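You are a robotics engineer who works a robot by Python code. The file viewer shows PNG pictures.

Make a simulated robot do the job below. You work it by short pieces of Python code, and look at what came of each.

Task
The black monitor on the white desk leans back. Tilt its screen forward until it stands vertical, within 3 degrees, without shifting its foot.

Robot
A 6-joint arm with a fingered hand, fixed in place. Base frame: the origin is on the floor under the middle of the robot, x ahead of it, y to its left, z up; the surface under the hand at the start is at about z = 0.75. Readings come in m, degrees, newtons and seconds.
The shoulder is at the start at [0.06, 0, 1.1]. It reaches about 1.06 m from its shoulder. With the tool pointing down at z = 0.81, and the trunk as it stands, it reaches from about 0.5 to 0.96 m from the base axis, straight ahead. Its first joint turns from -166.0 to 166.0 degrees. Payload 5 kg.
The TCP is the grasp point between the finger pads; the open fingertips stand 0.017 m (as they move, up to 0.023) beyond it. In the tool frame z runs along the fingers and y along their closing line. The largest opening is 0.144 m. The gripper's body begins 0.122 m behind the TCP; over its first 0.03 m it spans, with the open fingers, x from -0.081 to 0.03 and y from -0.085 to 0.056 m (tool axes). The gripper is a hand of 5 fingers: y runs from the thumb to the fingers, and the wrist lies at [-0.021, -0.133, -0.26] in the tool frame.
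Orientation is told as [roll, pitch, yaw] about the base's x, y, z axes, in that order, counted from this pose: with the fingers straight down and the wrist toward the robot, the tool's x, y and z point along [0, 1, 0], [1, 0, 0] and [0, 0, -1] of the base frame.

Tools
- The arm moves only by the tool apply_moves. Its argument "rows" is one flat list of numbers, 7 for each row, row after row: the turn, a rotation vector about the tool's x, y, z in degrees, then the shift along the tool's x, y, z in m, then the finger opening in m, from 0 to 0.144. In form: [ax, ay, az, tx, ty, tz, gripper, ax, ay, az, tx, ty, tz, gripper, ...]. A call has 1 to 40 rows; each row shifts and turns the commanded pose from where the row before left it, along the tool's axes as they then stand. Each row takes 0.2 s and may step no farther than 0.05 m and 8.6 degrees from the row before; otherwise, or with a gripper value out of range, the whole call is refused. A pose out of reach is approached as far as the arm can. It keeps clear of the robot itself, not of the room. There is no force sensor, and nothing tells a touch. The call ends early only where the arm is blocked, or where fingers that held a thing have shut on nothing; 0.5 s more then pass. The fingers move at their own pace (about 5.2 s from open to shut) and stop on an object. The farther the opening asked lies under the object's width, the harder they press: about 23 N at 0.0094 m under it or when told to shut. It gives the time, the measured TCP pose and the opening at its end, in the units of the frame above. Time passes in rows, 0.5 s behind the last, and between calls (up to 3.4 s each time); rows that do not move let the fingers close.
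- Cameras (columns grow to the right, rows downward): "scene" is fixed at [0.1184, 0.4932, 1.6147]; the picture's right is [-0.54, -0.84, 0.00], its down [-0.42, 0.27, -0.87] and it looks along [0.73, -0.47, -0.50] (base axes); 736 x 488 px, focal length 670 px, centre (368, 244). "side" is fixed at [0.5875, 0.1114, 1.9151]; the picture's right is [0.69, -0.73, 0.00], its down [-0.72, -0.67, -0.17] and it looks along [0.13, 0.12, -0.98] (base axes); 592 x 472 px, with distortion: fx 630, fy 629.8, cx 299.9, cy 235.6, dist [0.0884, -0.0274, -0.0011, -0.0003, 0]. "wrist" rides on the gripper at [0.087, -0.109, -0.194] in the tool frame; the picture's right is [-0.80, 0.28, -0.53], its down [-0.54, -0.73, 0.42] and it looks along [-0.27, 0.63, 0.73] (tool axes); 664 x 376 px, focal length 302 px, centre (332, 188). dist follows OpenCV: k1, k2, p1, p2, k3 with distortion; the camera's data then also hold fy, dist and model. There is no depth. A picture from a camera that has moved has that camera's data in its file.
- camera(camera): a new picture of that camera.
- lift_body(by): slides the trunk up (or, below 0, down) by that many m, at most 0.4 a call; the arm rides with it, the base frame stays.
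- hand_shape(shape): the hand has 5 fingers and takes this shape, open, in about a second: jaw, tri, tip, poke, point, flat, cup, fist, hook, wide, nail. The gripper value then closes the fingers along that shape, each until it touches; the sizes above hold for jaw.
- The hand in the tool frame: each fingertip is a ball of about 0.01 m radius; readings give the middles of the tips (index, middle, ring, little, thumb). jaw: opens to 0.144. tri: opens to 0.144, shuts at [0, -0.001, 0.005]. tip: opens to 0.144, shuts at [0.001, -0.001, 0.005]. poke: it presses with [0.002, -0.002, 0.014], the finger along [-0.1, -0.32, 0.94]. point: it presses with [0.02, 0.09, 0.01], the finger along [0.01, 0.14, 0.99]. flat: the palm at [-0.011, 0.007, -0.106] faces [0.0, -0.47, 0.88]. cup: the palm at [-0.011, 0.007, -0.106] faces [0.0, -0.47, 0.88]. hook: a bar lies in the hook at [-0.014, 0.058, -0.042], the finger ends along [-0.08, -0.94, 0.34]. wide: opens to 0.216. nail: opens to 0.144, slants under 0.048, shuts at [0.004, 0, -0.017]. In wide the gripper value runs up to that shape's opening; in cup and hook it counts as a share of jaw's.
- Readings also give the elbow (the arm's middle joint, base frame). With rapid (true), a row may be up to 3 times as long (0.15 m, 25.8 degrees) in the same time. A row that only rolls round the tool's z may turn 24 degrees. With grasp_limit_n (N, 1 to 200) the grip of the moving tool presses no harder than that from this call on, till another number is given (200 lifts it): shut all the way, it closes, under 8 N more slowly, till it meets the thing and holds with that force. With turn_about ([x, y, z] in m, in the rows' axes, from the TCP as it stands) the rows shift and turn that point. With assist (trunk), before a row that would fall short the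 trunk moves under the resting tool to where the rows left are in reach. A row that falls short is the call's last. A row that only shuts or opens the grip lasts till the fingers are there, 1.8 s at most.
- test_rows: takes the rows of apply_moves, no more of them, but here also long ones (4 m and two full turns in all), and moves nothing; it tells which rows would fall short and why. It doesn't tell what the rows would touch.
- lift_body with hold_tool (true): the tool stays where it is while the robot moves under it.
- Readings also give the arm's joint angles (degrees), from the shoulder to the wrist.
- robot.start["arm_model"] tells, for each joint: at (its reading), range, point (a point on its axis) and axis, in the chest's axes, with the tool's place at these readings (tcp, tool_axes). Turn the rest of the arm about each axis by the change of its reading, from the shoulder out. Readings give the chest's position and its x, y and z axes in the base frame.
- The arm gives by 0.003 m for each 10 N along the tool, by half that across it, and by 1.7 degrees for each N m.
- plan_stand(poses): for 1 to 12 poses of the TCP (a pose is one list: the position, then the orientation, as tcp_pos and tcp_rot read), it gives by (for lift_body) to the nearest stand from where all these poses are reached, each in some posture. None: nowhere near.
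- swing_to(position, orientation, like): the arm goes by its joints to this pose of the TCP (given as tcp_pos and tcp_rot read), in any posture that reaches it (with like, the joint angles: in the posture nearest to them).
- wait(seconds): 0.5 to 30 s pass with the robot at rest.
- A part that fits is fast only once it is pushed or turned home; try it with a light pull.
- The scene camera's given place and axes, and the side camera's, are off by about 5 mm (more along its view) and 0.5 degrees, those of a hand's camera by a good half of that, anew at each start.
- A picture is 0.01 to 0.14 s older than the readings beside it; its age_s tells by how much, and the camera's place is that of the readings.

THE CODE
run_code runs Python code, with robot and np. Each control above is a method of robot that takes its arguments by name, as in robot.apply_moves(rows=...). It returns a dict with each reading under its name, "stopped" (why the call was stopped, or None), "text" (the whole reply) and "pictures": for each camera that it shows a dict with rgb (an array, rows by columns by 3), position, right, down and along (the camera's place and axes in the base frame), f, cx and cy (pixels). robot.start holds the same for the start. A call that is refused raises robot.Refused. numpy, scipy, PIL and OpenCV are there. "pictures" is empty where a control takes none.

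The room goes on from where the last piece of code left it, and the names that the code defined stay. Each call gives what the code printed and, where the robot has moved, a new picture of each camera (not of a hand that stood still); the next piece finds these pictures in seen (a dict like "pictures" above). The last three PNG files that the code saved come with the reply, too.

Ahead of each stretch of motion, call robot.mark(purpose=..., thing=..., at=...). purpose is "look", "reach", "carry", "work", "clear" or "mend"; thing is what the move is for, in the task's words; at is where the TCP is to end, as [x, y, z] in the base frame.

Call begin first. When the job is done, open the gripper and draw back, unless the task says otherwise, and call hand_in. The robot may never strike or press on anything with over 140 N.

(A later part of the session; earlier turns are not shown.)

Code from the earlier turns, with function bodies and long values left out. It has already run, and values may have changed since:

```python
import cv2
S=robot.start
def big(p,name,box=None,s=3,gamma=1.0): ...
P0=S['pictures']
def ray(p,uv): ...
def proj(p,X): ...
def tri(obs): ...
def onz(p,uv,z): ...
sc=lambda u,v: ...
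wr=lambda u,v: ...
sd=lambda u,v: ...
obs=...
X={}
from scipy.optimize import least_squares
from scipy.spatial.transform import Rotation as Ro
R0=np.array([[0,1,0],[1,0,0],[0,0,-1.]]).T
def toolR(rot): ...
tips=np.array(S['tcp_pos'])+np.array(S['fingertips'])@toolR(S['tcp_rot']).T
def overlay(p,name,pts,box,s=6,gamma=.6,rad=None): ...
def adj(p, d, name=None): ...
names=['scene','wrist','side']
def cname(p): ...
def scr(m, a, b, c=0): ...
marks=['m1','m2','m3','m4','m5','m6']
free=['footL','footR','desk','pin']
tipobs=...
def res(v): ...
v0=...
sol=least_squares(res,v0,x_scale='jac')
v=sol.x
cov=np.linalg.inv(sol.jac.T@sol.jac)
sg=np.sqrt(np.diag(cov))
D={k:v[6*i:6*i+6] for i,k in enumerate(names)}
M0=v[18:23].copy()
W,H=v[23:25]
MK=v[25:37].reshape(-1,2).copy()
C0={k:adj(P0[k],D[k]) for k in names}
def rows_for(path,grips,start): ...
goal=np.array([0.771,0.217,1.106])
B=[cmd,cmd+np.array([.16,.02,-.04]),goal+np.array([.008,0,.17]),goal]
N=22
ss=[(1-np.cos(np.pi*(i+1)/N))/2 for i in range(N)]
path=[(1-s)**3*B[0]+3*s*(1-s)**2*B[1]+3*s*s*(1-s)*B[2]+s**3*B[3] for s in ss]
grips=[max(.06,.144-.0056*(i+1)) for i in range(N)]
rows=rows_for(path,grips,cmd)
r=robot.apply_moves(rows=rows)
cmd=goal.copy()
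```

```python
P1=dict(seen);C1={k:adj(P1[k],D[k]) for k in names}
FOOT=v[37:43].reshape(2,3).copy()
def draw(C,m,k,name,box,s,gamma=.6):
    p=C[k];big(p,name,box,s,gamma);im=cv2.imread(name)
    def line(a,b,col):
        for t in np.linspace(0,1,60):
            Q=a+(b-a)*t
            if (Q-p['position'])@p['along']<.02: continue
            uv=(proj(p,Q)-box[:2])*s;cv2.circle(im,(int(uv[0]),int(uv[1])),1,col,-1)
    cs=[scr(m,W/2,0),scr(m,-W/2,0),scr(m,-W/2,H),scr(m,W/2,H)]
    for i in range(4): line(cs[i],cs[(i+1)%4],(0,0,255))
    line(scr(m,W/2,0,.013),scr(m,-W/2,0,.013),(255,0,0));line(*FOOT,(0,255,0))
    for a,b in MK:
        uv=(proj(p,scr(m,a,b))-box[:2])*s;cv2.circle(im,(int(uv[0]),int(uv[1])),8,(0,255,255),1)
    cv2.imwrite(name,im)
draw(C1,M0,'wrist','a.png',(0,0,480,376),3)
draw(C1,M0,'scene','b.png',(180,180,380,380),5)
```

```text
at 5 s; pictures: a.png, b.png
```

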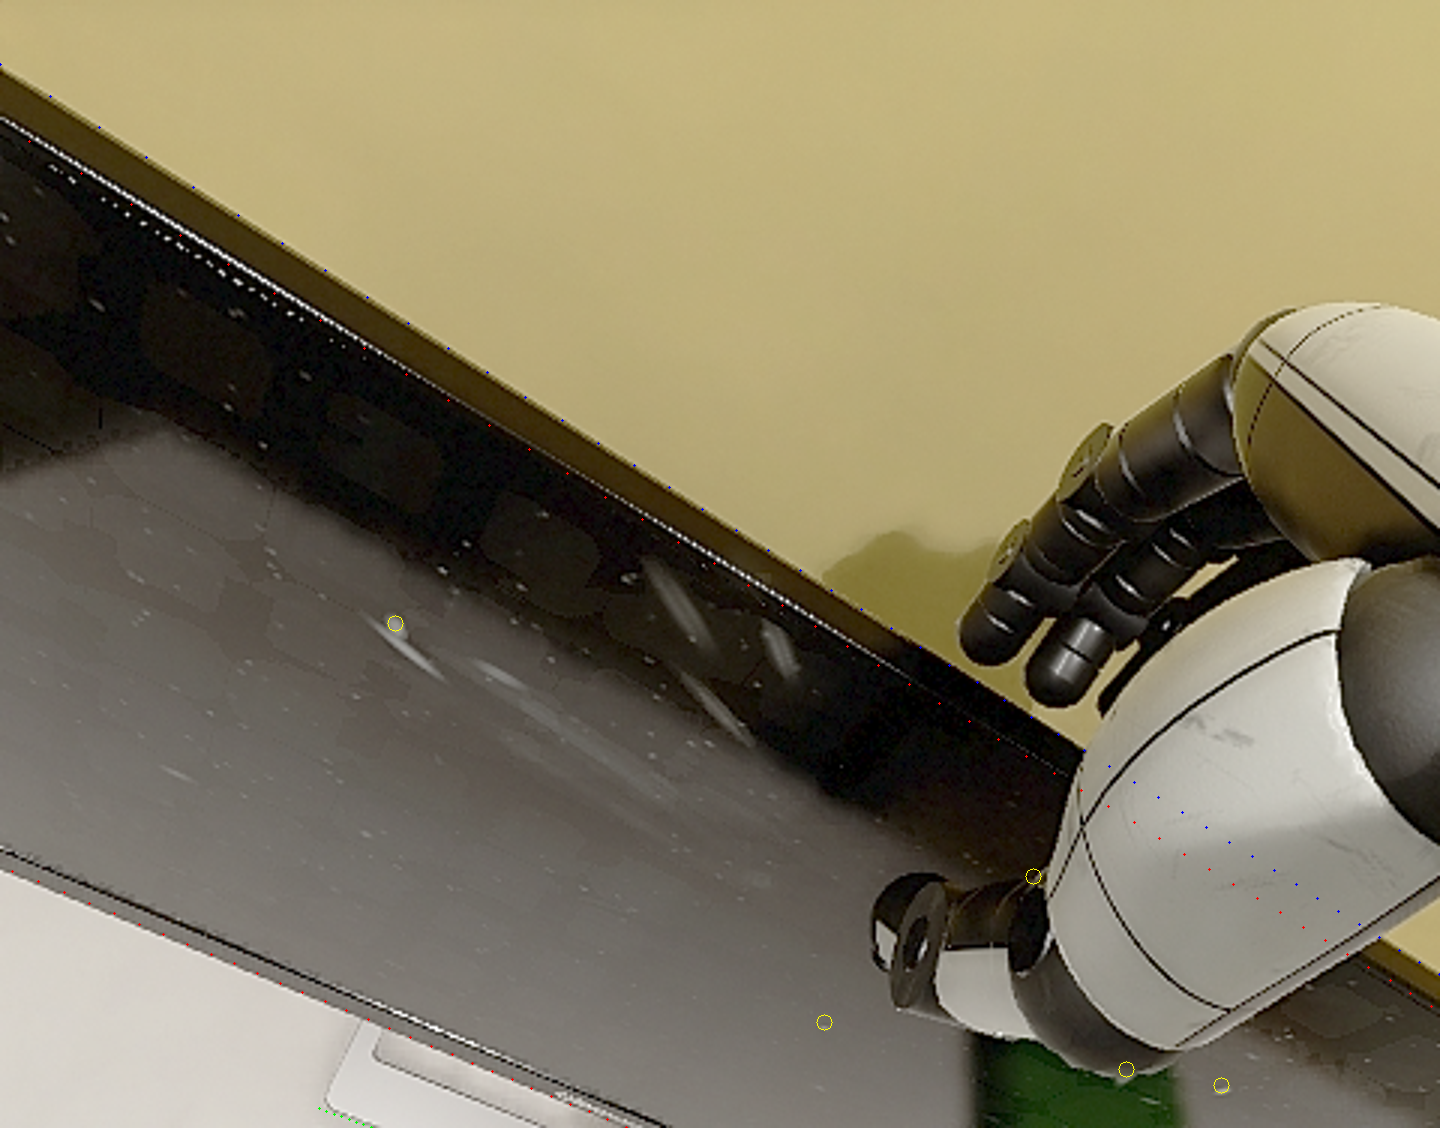

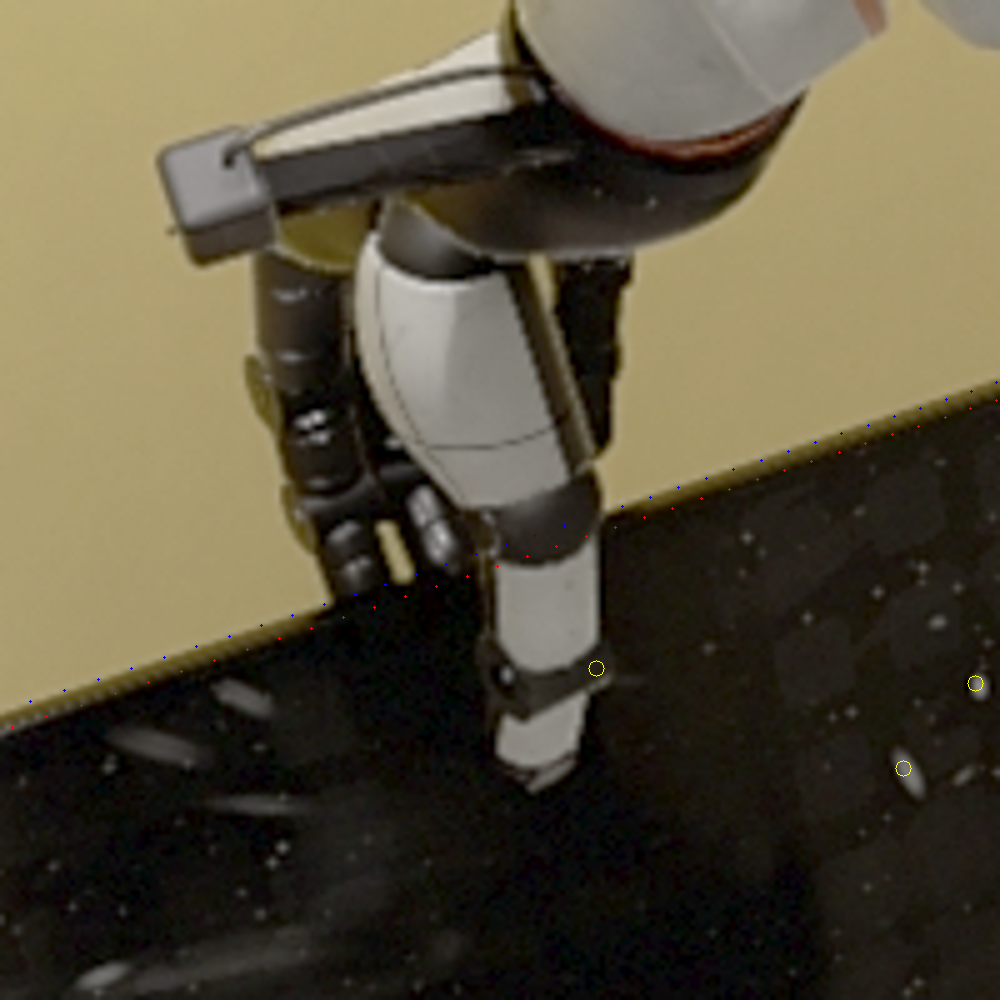

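```python
steps=[.004,.007,.007,.005,.004,.003,.003,.003,.003,.003,.003,.002]
path=[cmd+np.array([-d,0,-d*.05]) for d in np.cumsum(steps)]
robot.mark(purpose="work",thing="black monitor's screen, tilt it forward",at=[float(x) for x in path[-1]])
r=robot.apply_moves(rows=rows_for(path,[.06]*len(path),cmd));print(r['text']);cmd=path[-1].copy()
```

```text
clock: 8.3
tcp_pos: [0.7253, 0.2142, 1.105]
tcp_rot: [-0.2, -0.2, 0.1]
width: 0.0593
shape: jaw
fingertips: [[0.009, 0.04, 0.0057], [-0.0163, 0.0397, 0.0064], [-0.0392, 0.0401, -0.0003], [-0.0603, 0.0433, -0.0173], [0.0004, -0.0405, 0.004]]
joint angles: [-19.9, 19.5, 0.0, 83.5, -30.8, 49.9, 16.0]
elbow: [0.2075, 0.0509, 1.4196]
joints allow a turn about the tool's z of: [80.0, -100.0]
trunk travel left (down, up): [-0.509, 0.081]
chest position: [0.0024, 0.0003, 1.101]
chest axes: [[1.0, 0.0, -0.0016], [0.0, 1.0, -0.0009], [0.0016, 0.0009, 1.0]]
at 8 s; pictures: scene, wrist, side
```

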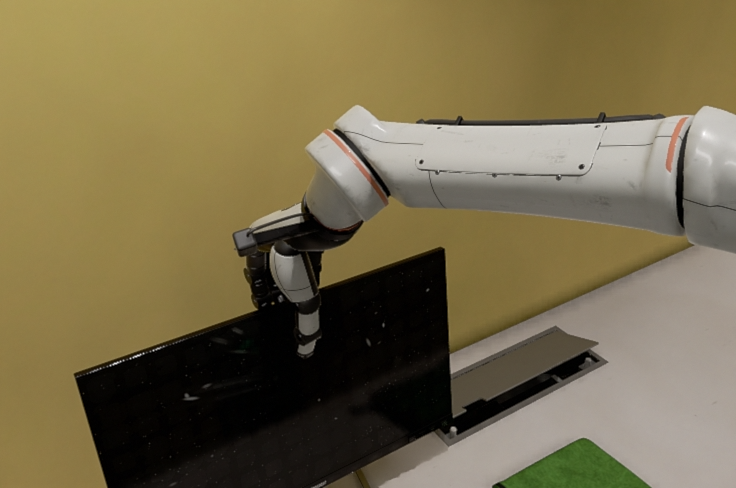

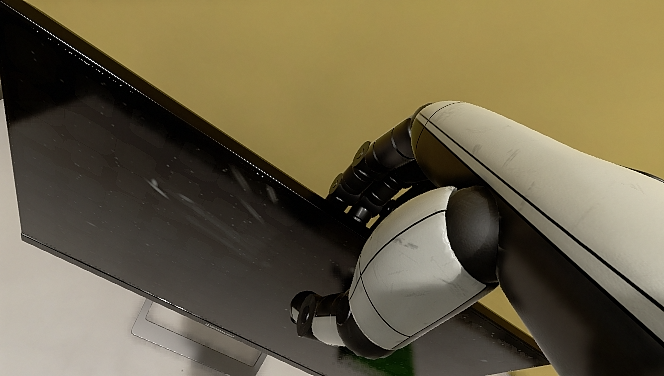

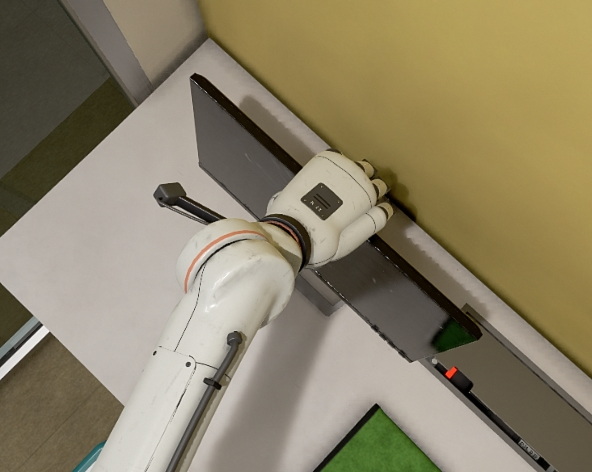

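```python
P2=dict(seen);C2={k:adj(P2[k],D[k]) for k in names}
big(P2['scene'],'a.png',(50,220,500,488),3,0.6);big(P2['wrist'],'b.png',(0,0,480,376),3,0.6);big(P2['side'],'c.png',(170,30,520,390),4,0.6)
```

```text
at 8 s; pictures: a.png, b.png, c.png
```

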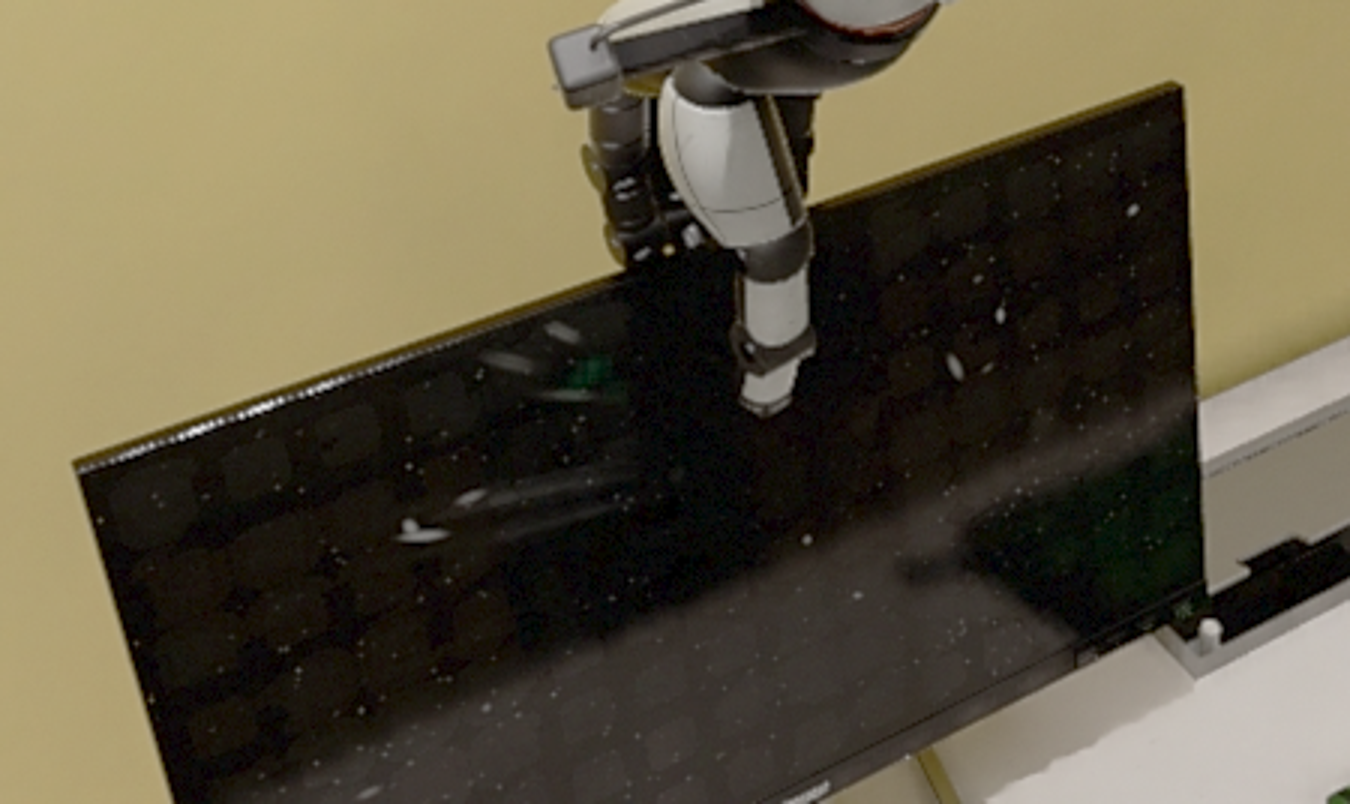

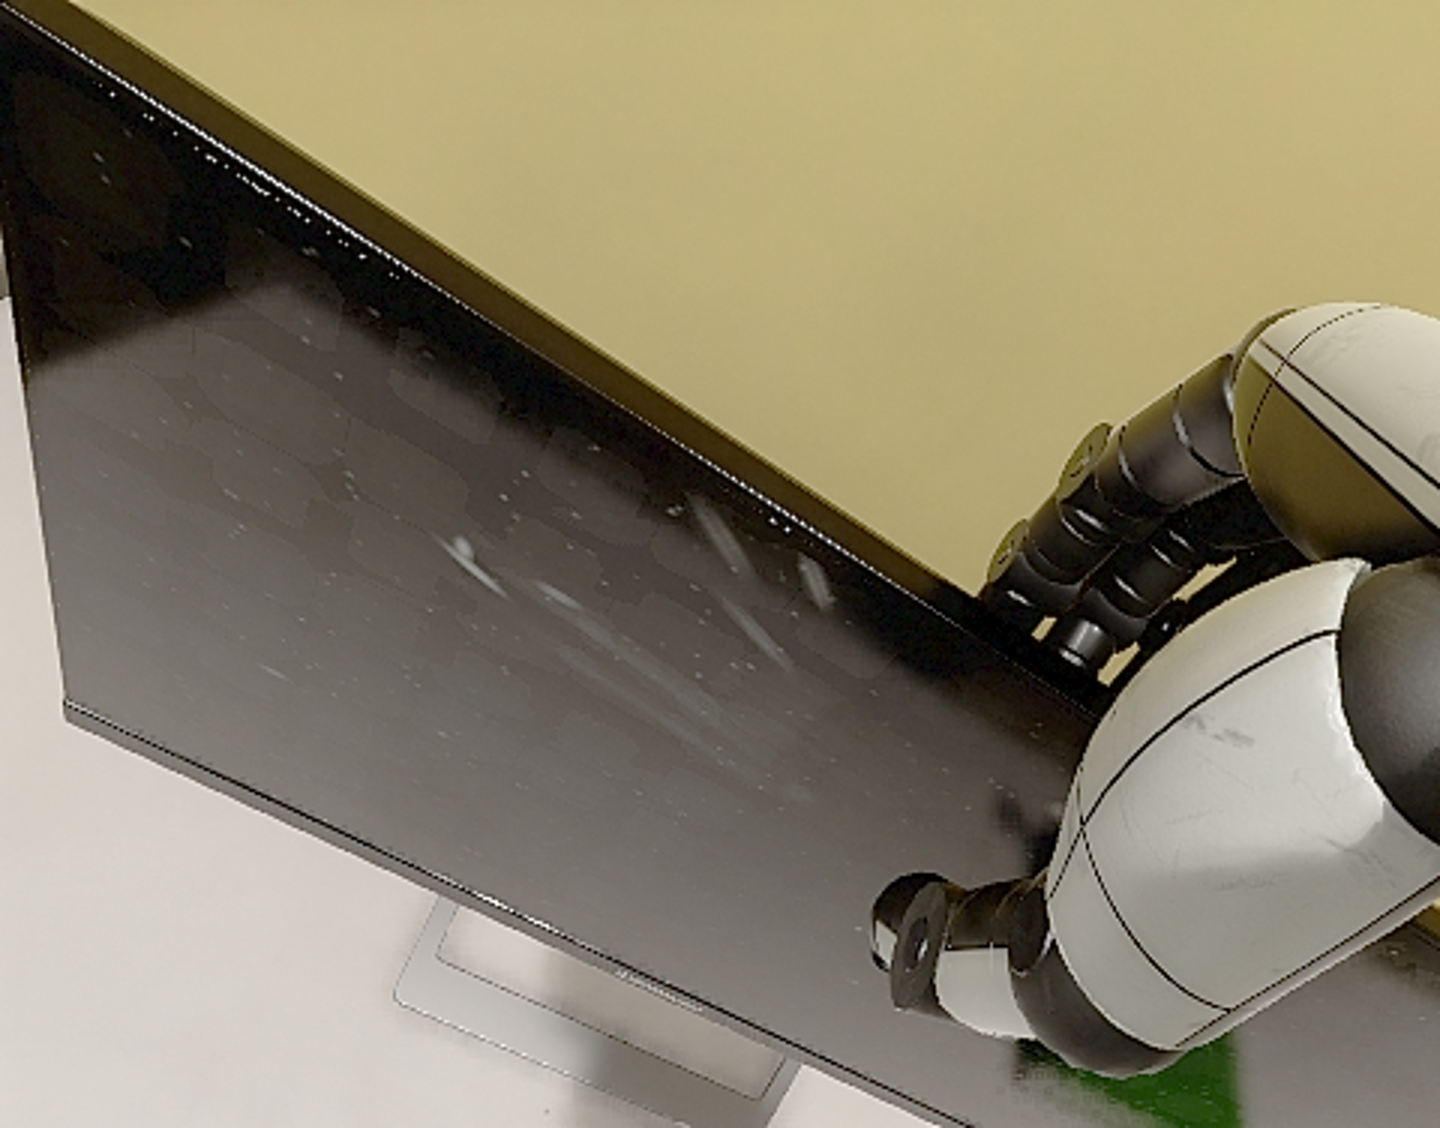

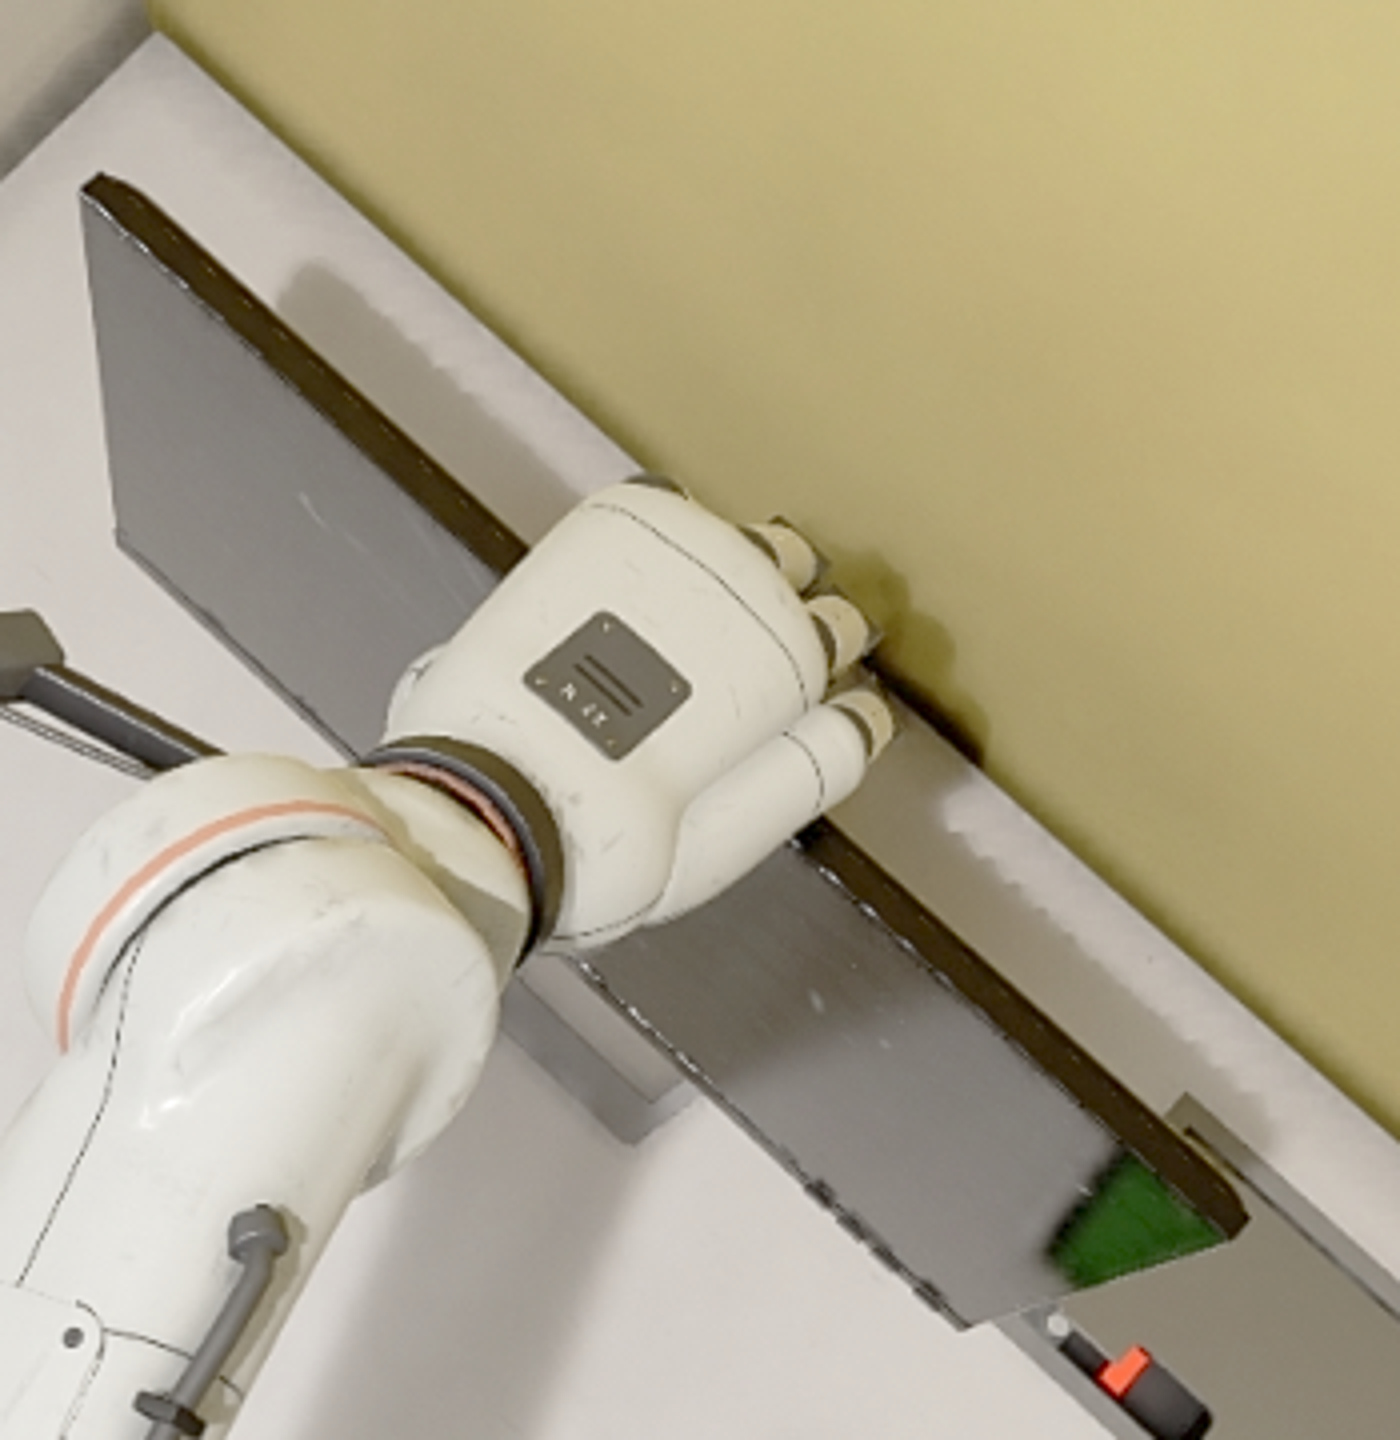

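```python
LOC=dict(TL=(W/2,0,0),TR=(-W/2,0,0),BL=(W/2,H,0),BR=(-W/2,H,0),**{k:(*MK[i],-.002) for i,k in enumerate(marks)})
def fit(C,ob,m0):
    f=lambda m:np.concatenate([proj(C[c],scr(m,*LOC[k]))-uv for k,(c,uv) in ob])
    s=least_squares(f,m0,x_scale='jac');print(s.x,'rms',np.sqrt(np.mean(s.fun**2)),s.fun.round(1));return s.x
a_=lambda u,v:('scene',np.array([50+u/3,220+v/3]));b_=lambda u,v:('wrist',np.array([u/3,v/3]));c_=lambda u,v:('side',np.array([170+u/4,30+v/4]))
ob2=[('TL',a_(75,472)),('TR',a_(1183,88)),('m1',a_(409,526)),('m3',a_(955,367)),('m4',a_(1001,314)),('m5',a_(1133,210)),('m6',a_(807,540)),
('BL',b_(65,720)),('m1',b_(462,547)),('TL',c_(80,192)),('TR',c_(1233,1239)),('BL',c_(116,545)),('BR',c_(961,1332)),('m1',c_(304,499)),('m3',c_(816,1000)),('m4',c_(884,1044))]
M2=fit(C2,ob2,M0)
def hinge(Ma,Mb):
    t=np.radians(Mb[4]-Ma[4]);R=np.array([[np.cos(t),np.sin(t)],[-np.sin(t),np.cos(t)]])
    return np.linalg.solve(np.eye(2)-R,Mb[[0,2]]-R@Ma[[0,2]])
h=hinge(M0,M2);print('hinge',h)
def at(M,h,tilt):
    t=np.radians(tilt-M[4]);R=np.array([[np.cos(t),np.sin(t)],[-np.sin(t),np.cos(t)]]);m=M.copy();m[[0,2]]=h+R@(M[[0,2]]-h);m[4]=tilt;return m
print(at(M2,h,0))
tip=np.array(r['tcp_pos'])+np.array(r['fingertips'])@toolR(r['tcp_rot']).T
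nb=scr(M2,0,0,1)-scr(M2,0,0,0);print(tip,(tip-M2[:3])@nb)
print(onz(C2['wrist'],(391/3,1000/3),.7548),onz(C1['wrist'],(323/3,1108/3),.7548),FOOT)
```

```text
[ 0.7404  0.2091  1.1257 -0.0693  9.7363] rms 0.4947731736972761 [ 0.5 -0.6  0.4  0.5  0.2  0.2 -0.1 -0.7 -0.2  0.2 -0.3  0.2  0.1 -0.5 -0.3 -0.1 -1.3  0.9  0.4 -0.9 -0.3  0.   0.5 -0.1 -0.1  0.1  0.5 -0.3  0.7
  0.1  0.8 -0.3]
hinge [0.7515 0.881 ]
[ 0.6991  0.2091  1.1203 -0.0693  0.    ]
[[0.7653 0.2232 1.0994]
 [0.7651 0.1979 1.0988]
 [0.7655 0.1751 1.1056]
 [0.7686 0.154  1.1227]
 [0.6848 0.2145 1.1009]] [ 0.029   0.0289  0.0282  0.0285 -0.0505]
[0.6559 0.3023 0.7548] [0.655  0.3023 0.7548] [[0.6544 0.3034 0.7548]
 [0.6566 0.1119 0.7547]]
at 8 s; pictures: none, as the robot has not moved
```

```python
steps=[.002]+[.003]*11+[.002]
path=[cmd+np.array([-d,0,-d*.05]) for d in np.cumsum(steps)]
robot.mark(purpose="work",thing="black monitor's screen, tilt it forward to vertical",at=[float(x) for x in path[-1]])
r=robot.apply_moves(rows=rows_for(path,[.06]*len(path),cmd));print(r['text']);cmd=path[-1].copy()
P3={k:robot.camera(camera=k)['pictures'][k] for k in names};C3={k:adj(P3[k],D[k]) for k in names}
big(P3['scene'],'a.png',(50,220,500,488),3,0.6);big(P3['wrist'],'b.png',(0,0,480,376),3,0.6);big(P3['side'],'c.png',(150,50,500,400),4,0.6)
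```

```text
clock: 11.2
tcp_pos: [0.6897, 0.2138, 1.1022]
tcp_rot: [-0.1, -0.2, 0.0]
width: 0.0599
shape: jaw
fingertips: [[0.009, 0.04, 0.0057], [-0.0159, 0.04, 0.0054], [-0.0383, 0.0408, -0.0001], [-0.0603, 0.0433, -0.0173], [0.0004, -0.0405, 0.004]]
joint angles: [-21.3, 14.0, 0.0, 91.3, -32.1, 47.9, 19.6]
elbow: [0.1732, 0.0425, 1.4349]
joints allow a turn about the tool's z of: [90.0, -120.0]
trunk travel left (down, up): [-0.509, 0.081]
chest position: [0.0021, 0.0003, 1.101]
chest axes: [[1.0, -0.0001, -0.0014], [0.0001, 1.0, -0.0009], [0.0014, 0.0009, 1.0]]
at 11 s; pictures: scene, wrist, side, a.png, b.png, c.png
```

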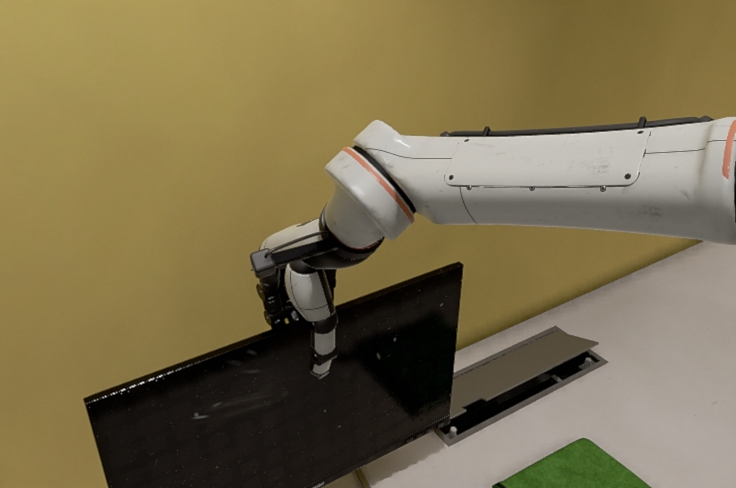

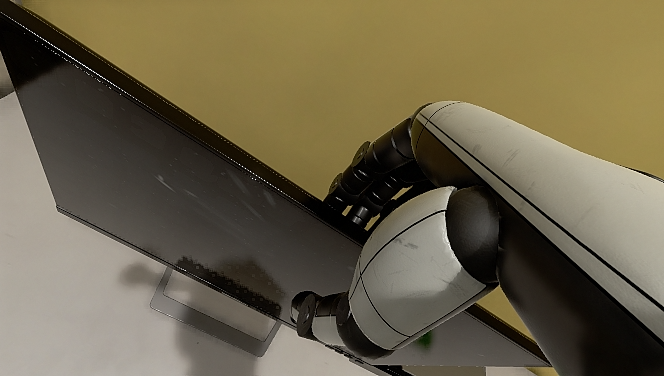

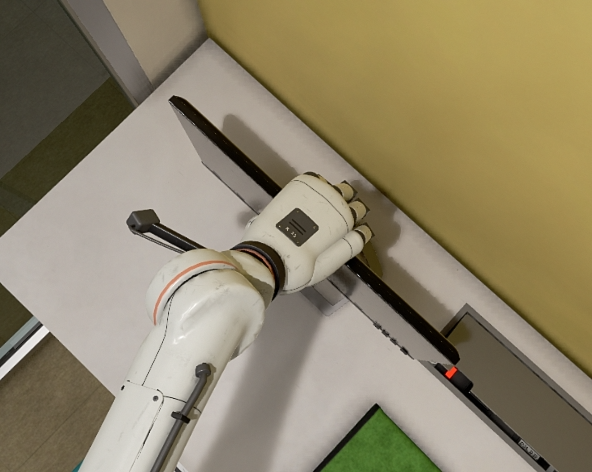

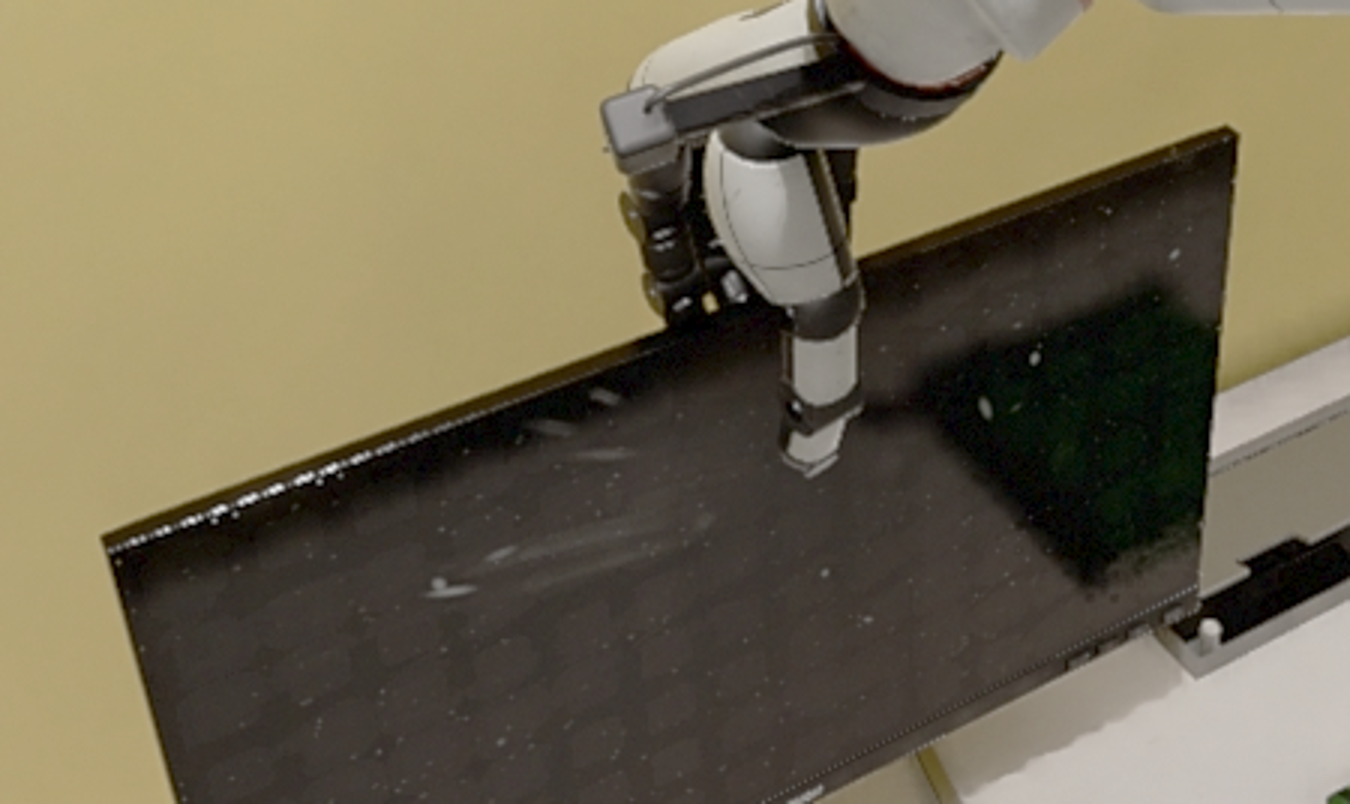

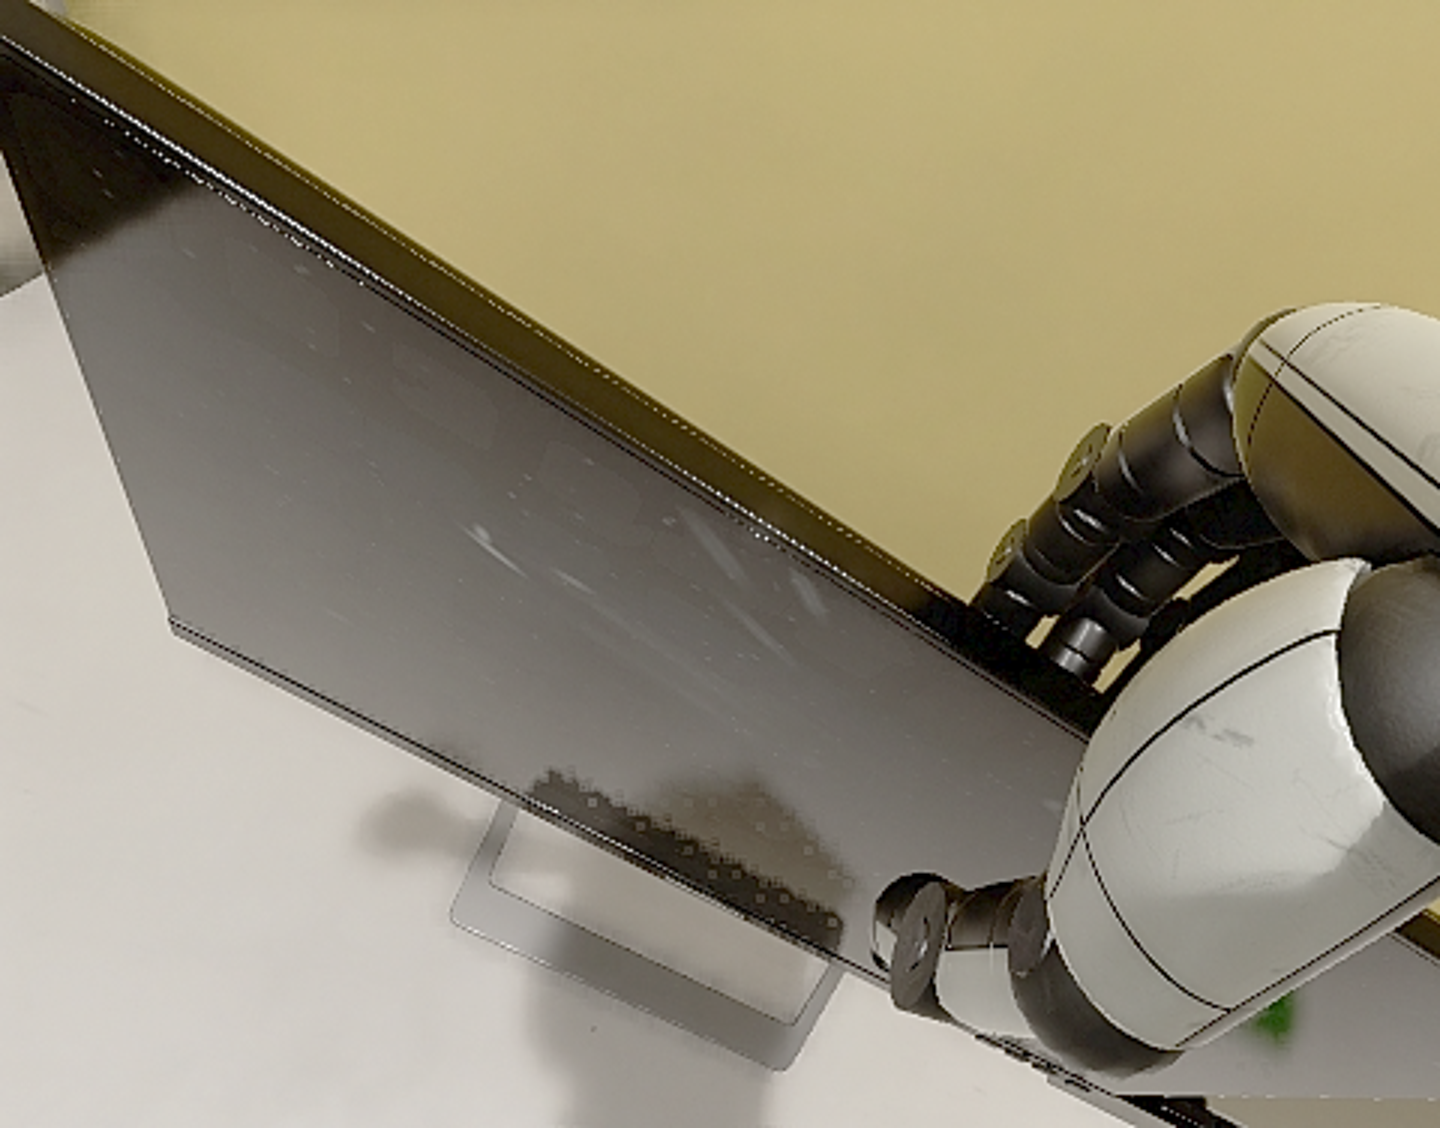

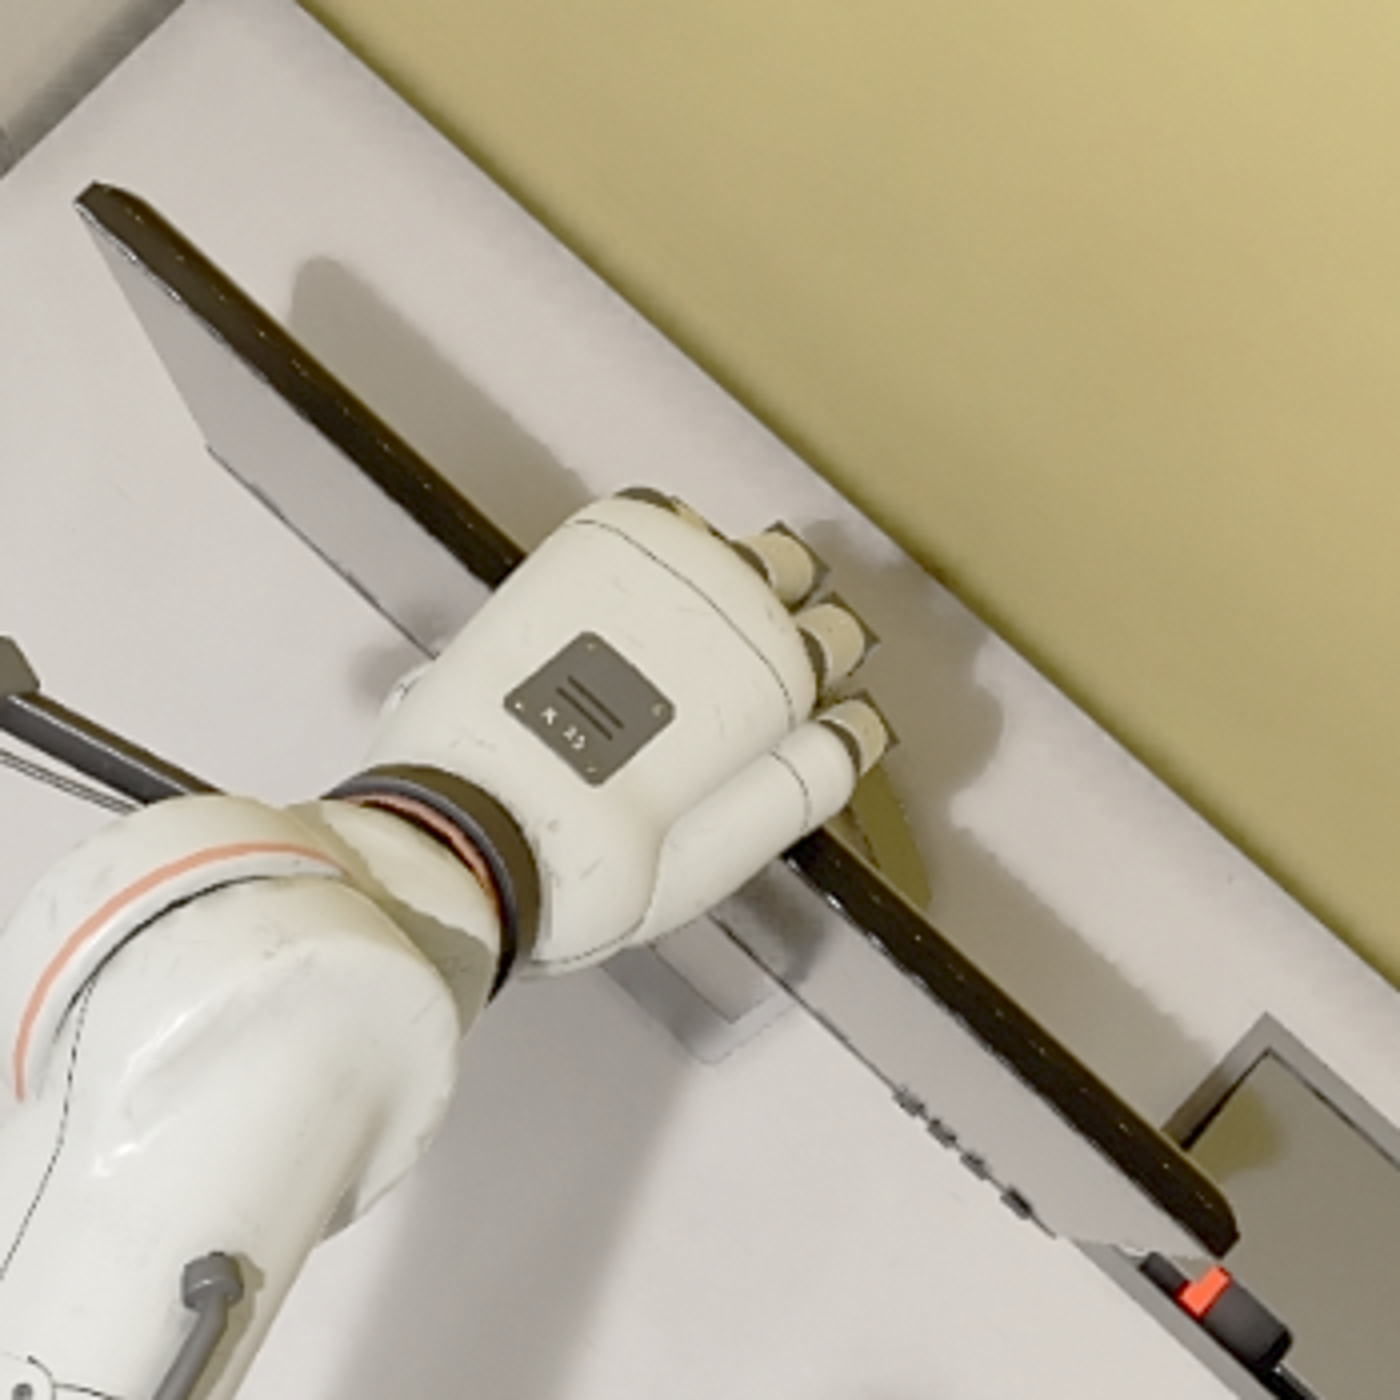

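```python
c3=lambda u,v:('side',np.array([150+u/4,50+v/4]))
ob3=[('TL',a_(105,551)),('TR',a_(1239,134)),('BR',a_(1197,612)),('m1',a_(438,583)),('m3',a_(986,408)),('m4',a_(1035,358)),('m5',a_(1174,255)),('m6',a_(826,573)),
('BL',b_(171,631)),('m1',b_(480,532)),('TL',c3(73,204)),('TR',c3(1222,1259)),('BL',c3(209,454)),('BR',c3(1054,1239))]
M3=fit(C3,ob3,M2);print(hinge(M0,M3))
for c in ['scene','side']: fit(C3,[o for o in ob3 if o[1][0]==c],M3)
print('raw cams');fit(P3,[o for o in ob3 if o[1][0]=='side'],M3)
print(onz(C3['wrist'],(447/3,921/3),.7548),onz(C3['wrist'],(785/3,1076/3),.7548),onz(C3['side'],c3(713,1068)[1],.7548),FOOT)
```

```text
[ 0.6993  0.2091  1.1214 -0.0239  0.0976] rms 0.5772514994047864 [ 0.5 -0.6  0.2  0.8 -0.2 -0.1  0.   0.1 -0.3 -0.7  0.  -0.3  0.1 -0.3 -0.2 -0.5 -0.1  0.5 -1.1  0.7  0.6 -0.9 -0.4 -0.3  1.4  0.7 -0.7 -0.6]
[0.7479 0.8805]
[0.6984 0.2097 1.122  0.0879 0.2975] rms 0.30867889947662 [ 0.1 -0.1  0.1  0.7  0.1  0.2 -0.1  0.6 -0.2 -0.6  0.  -0.3  0.1 -0.4 -0.1 -0.1]
[0.6983 0.2088 1.1236 0.1173 0.0354] rms 0.5654912773835986 [-0.5 -0.6  0.1  0.2  0.8  1.  -0.3 -0.4]
raw cams
[ 0.7016  0.2074  1.1255  0.1017 -0.2329] rms 0.5520757897824895 [-0.4 -0.6  0.1  0.2  0.8  0.9 -0.4 -0.5]
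[0.6556 0.3015 0.7548] [0.6552 0.1092 0.7548] [0.6566 0.1117 0.7548] [[0.6544 0.3034 0.7548]
 [0.6566 0.1119 0.7547]]
at 11 s; pictures: none, as the robot has not moved
```

```python
goal=np.array([0.62,0.217,1.28])
B=[cmd,cmd+np.array([.035,0,.025]),cmd+np.array([.02,0,.16]),goal]
N=16
ss=[(1-np.cos(np.pi*(i+1)/N))/2 for i in range(N)]
path=[(1-s)**3*B[0]+3*s*(1-s)**2*B[1]+3*s*s*(1-s)*B[2]+s**3*B[3] for s in ss]
grips=[min(.144,.06+.0056*(i+1)) for i in range(N)]
robot.mark(purpose="clear",thing="black monitor's screen",at=[float(x) for x in goal])
r=robot.apply_moves(rows=rows_for(path,grips,cmd));print(r['text']);cmd=goal.copy()
P4={k:robot.camera(camera=k)['pictures'][k] for k in names};C4={k:adj(P4[k],D[k]) for k in names}
big(P4['scene'],'a.png',(50,220,500,488),3,0.6);draw(C4,M3,'wrist','b.png',(0,0,480,376),3,0.6);big(P4['side'],'c.png',(150,50,500,400),4,0.6)
```

```text
clock: 14.8
tcp_pos: [0.6198, 0.2147, 1.2808]
tcp_rot: [-0.1, -0.1, 0.0]
width: 0.1389
shape: jaw
fingertips: [[0.009, 0.0798, 0.0052], [-0.0159, 0.0823, 0.0056], [-0.0393, 0.0817, -0.0001], [-0.0622, 0.0801, -0.0264], [0.0004, -0.0835, 0.0034]]
joint angles: [-24.4, 4.2, 0.0, 78.5, -37.2, 75.2, 6.1]
elbow: [0.1187, 0.0299, 1.4486]
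joints allow a turn about the tool's z of: [70.0, -100.0]
trunk travel left (down, up): [-0.509, 0.081]
chest position: [0.0007, 0.0013, 1.1015]
chest axes: [[1.0, 0.0, -0.0008], [0.0, 1.0, -0.0009], [0.0008, 0.0009, 1.0]]
at 15 s; pictures: scene, wrist, side, a.png, b.png, c.png
```

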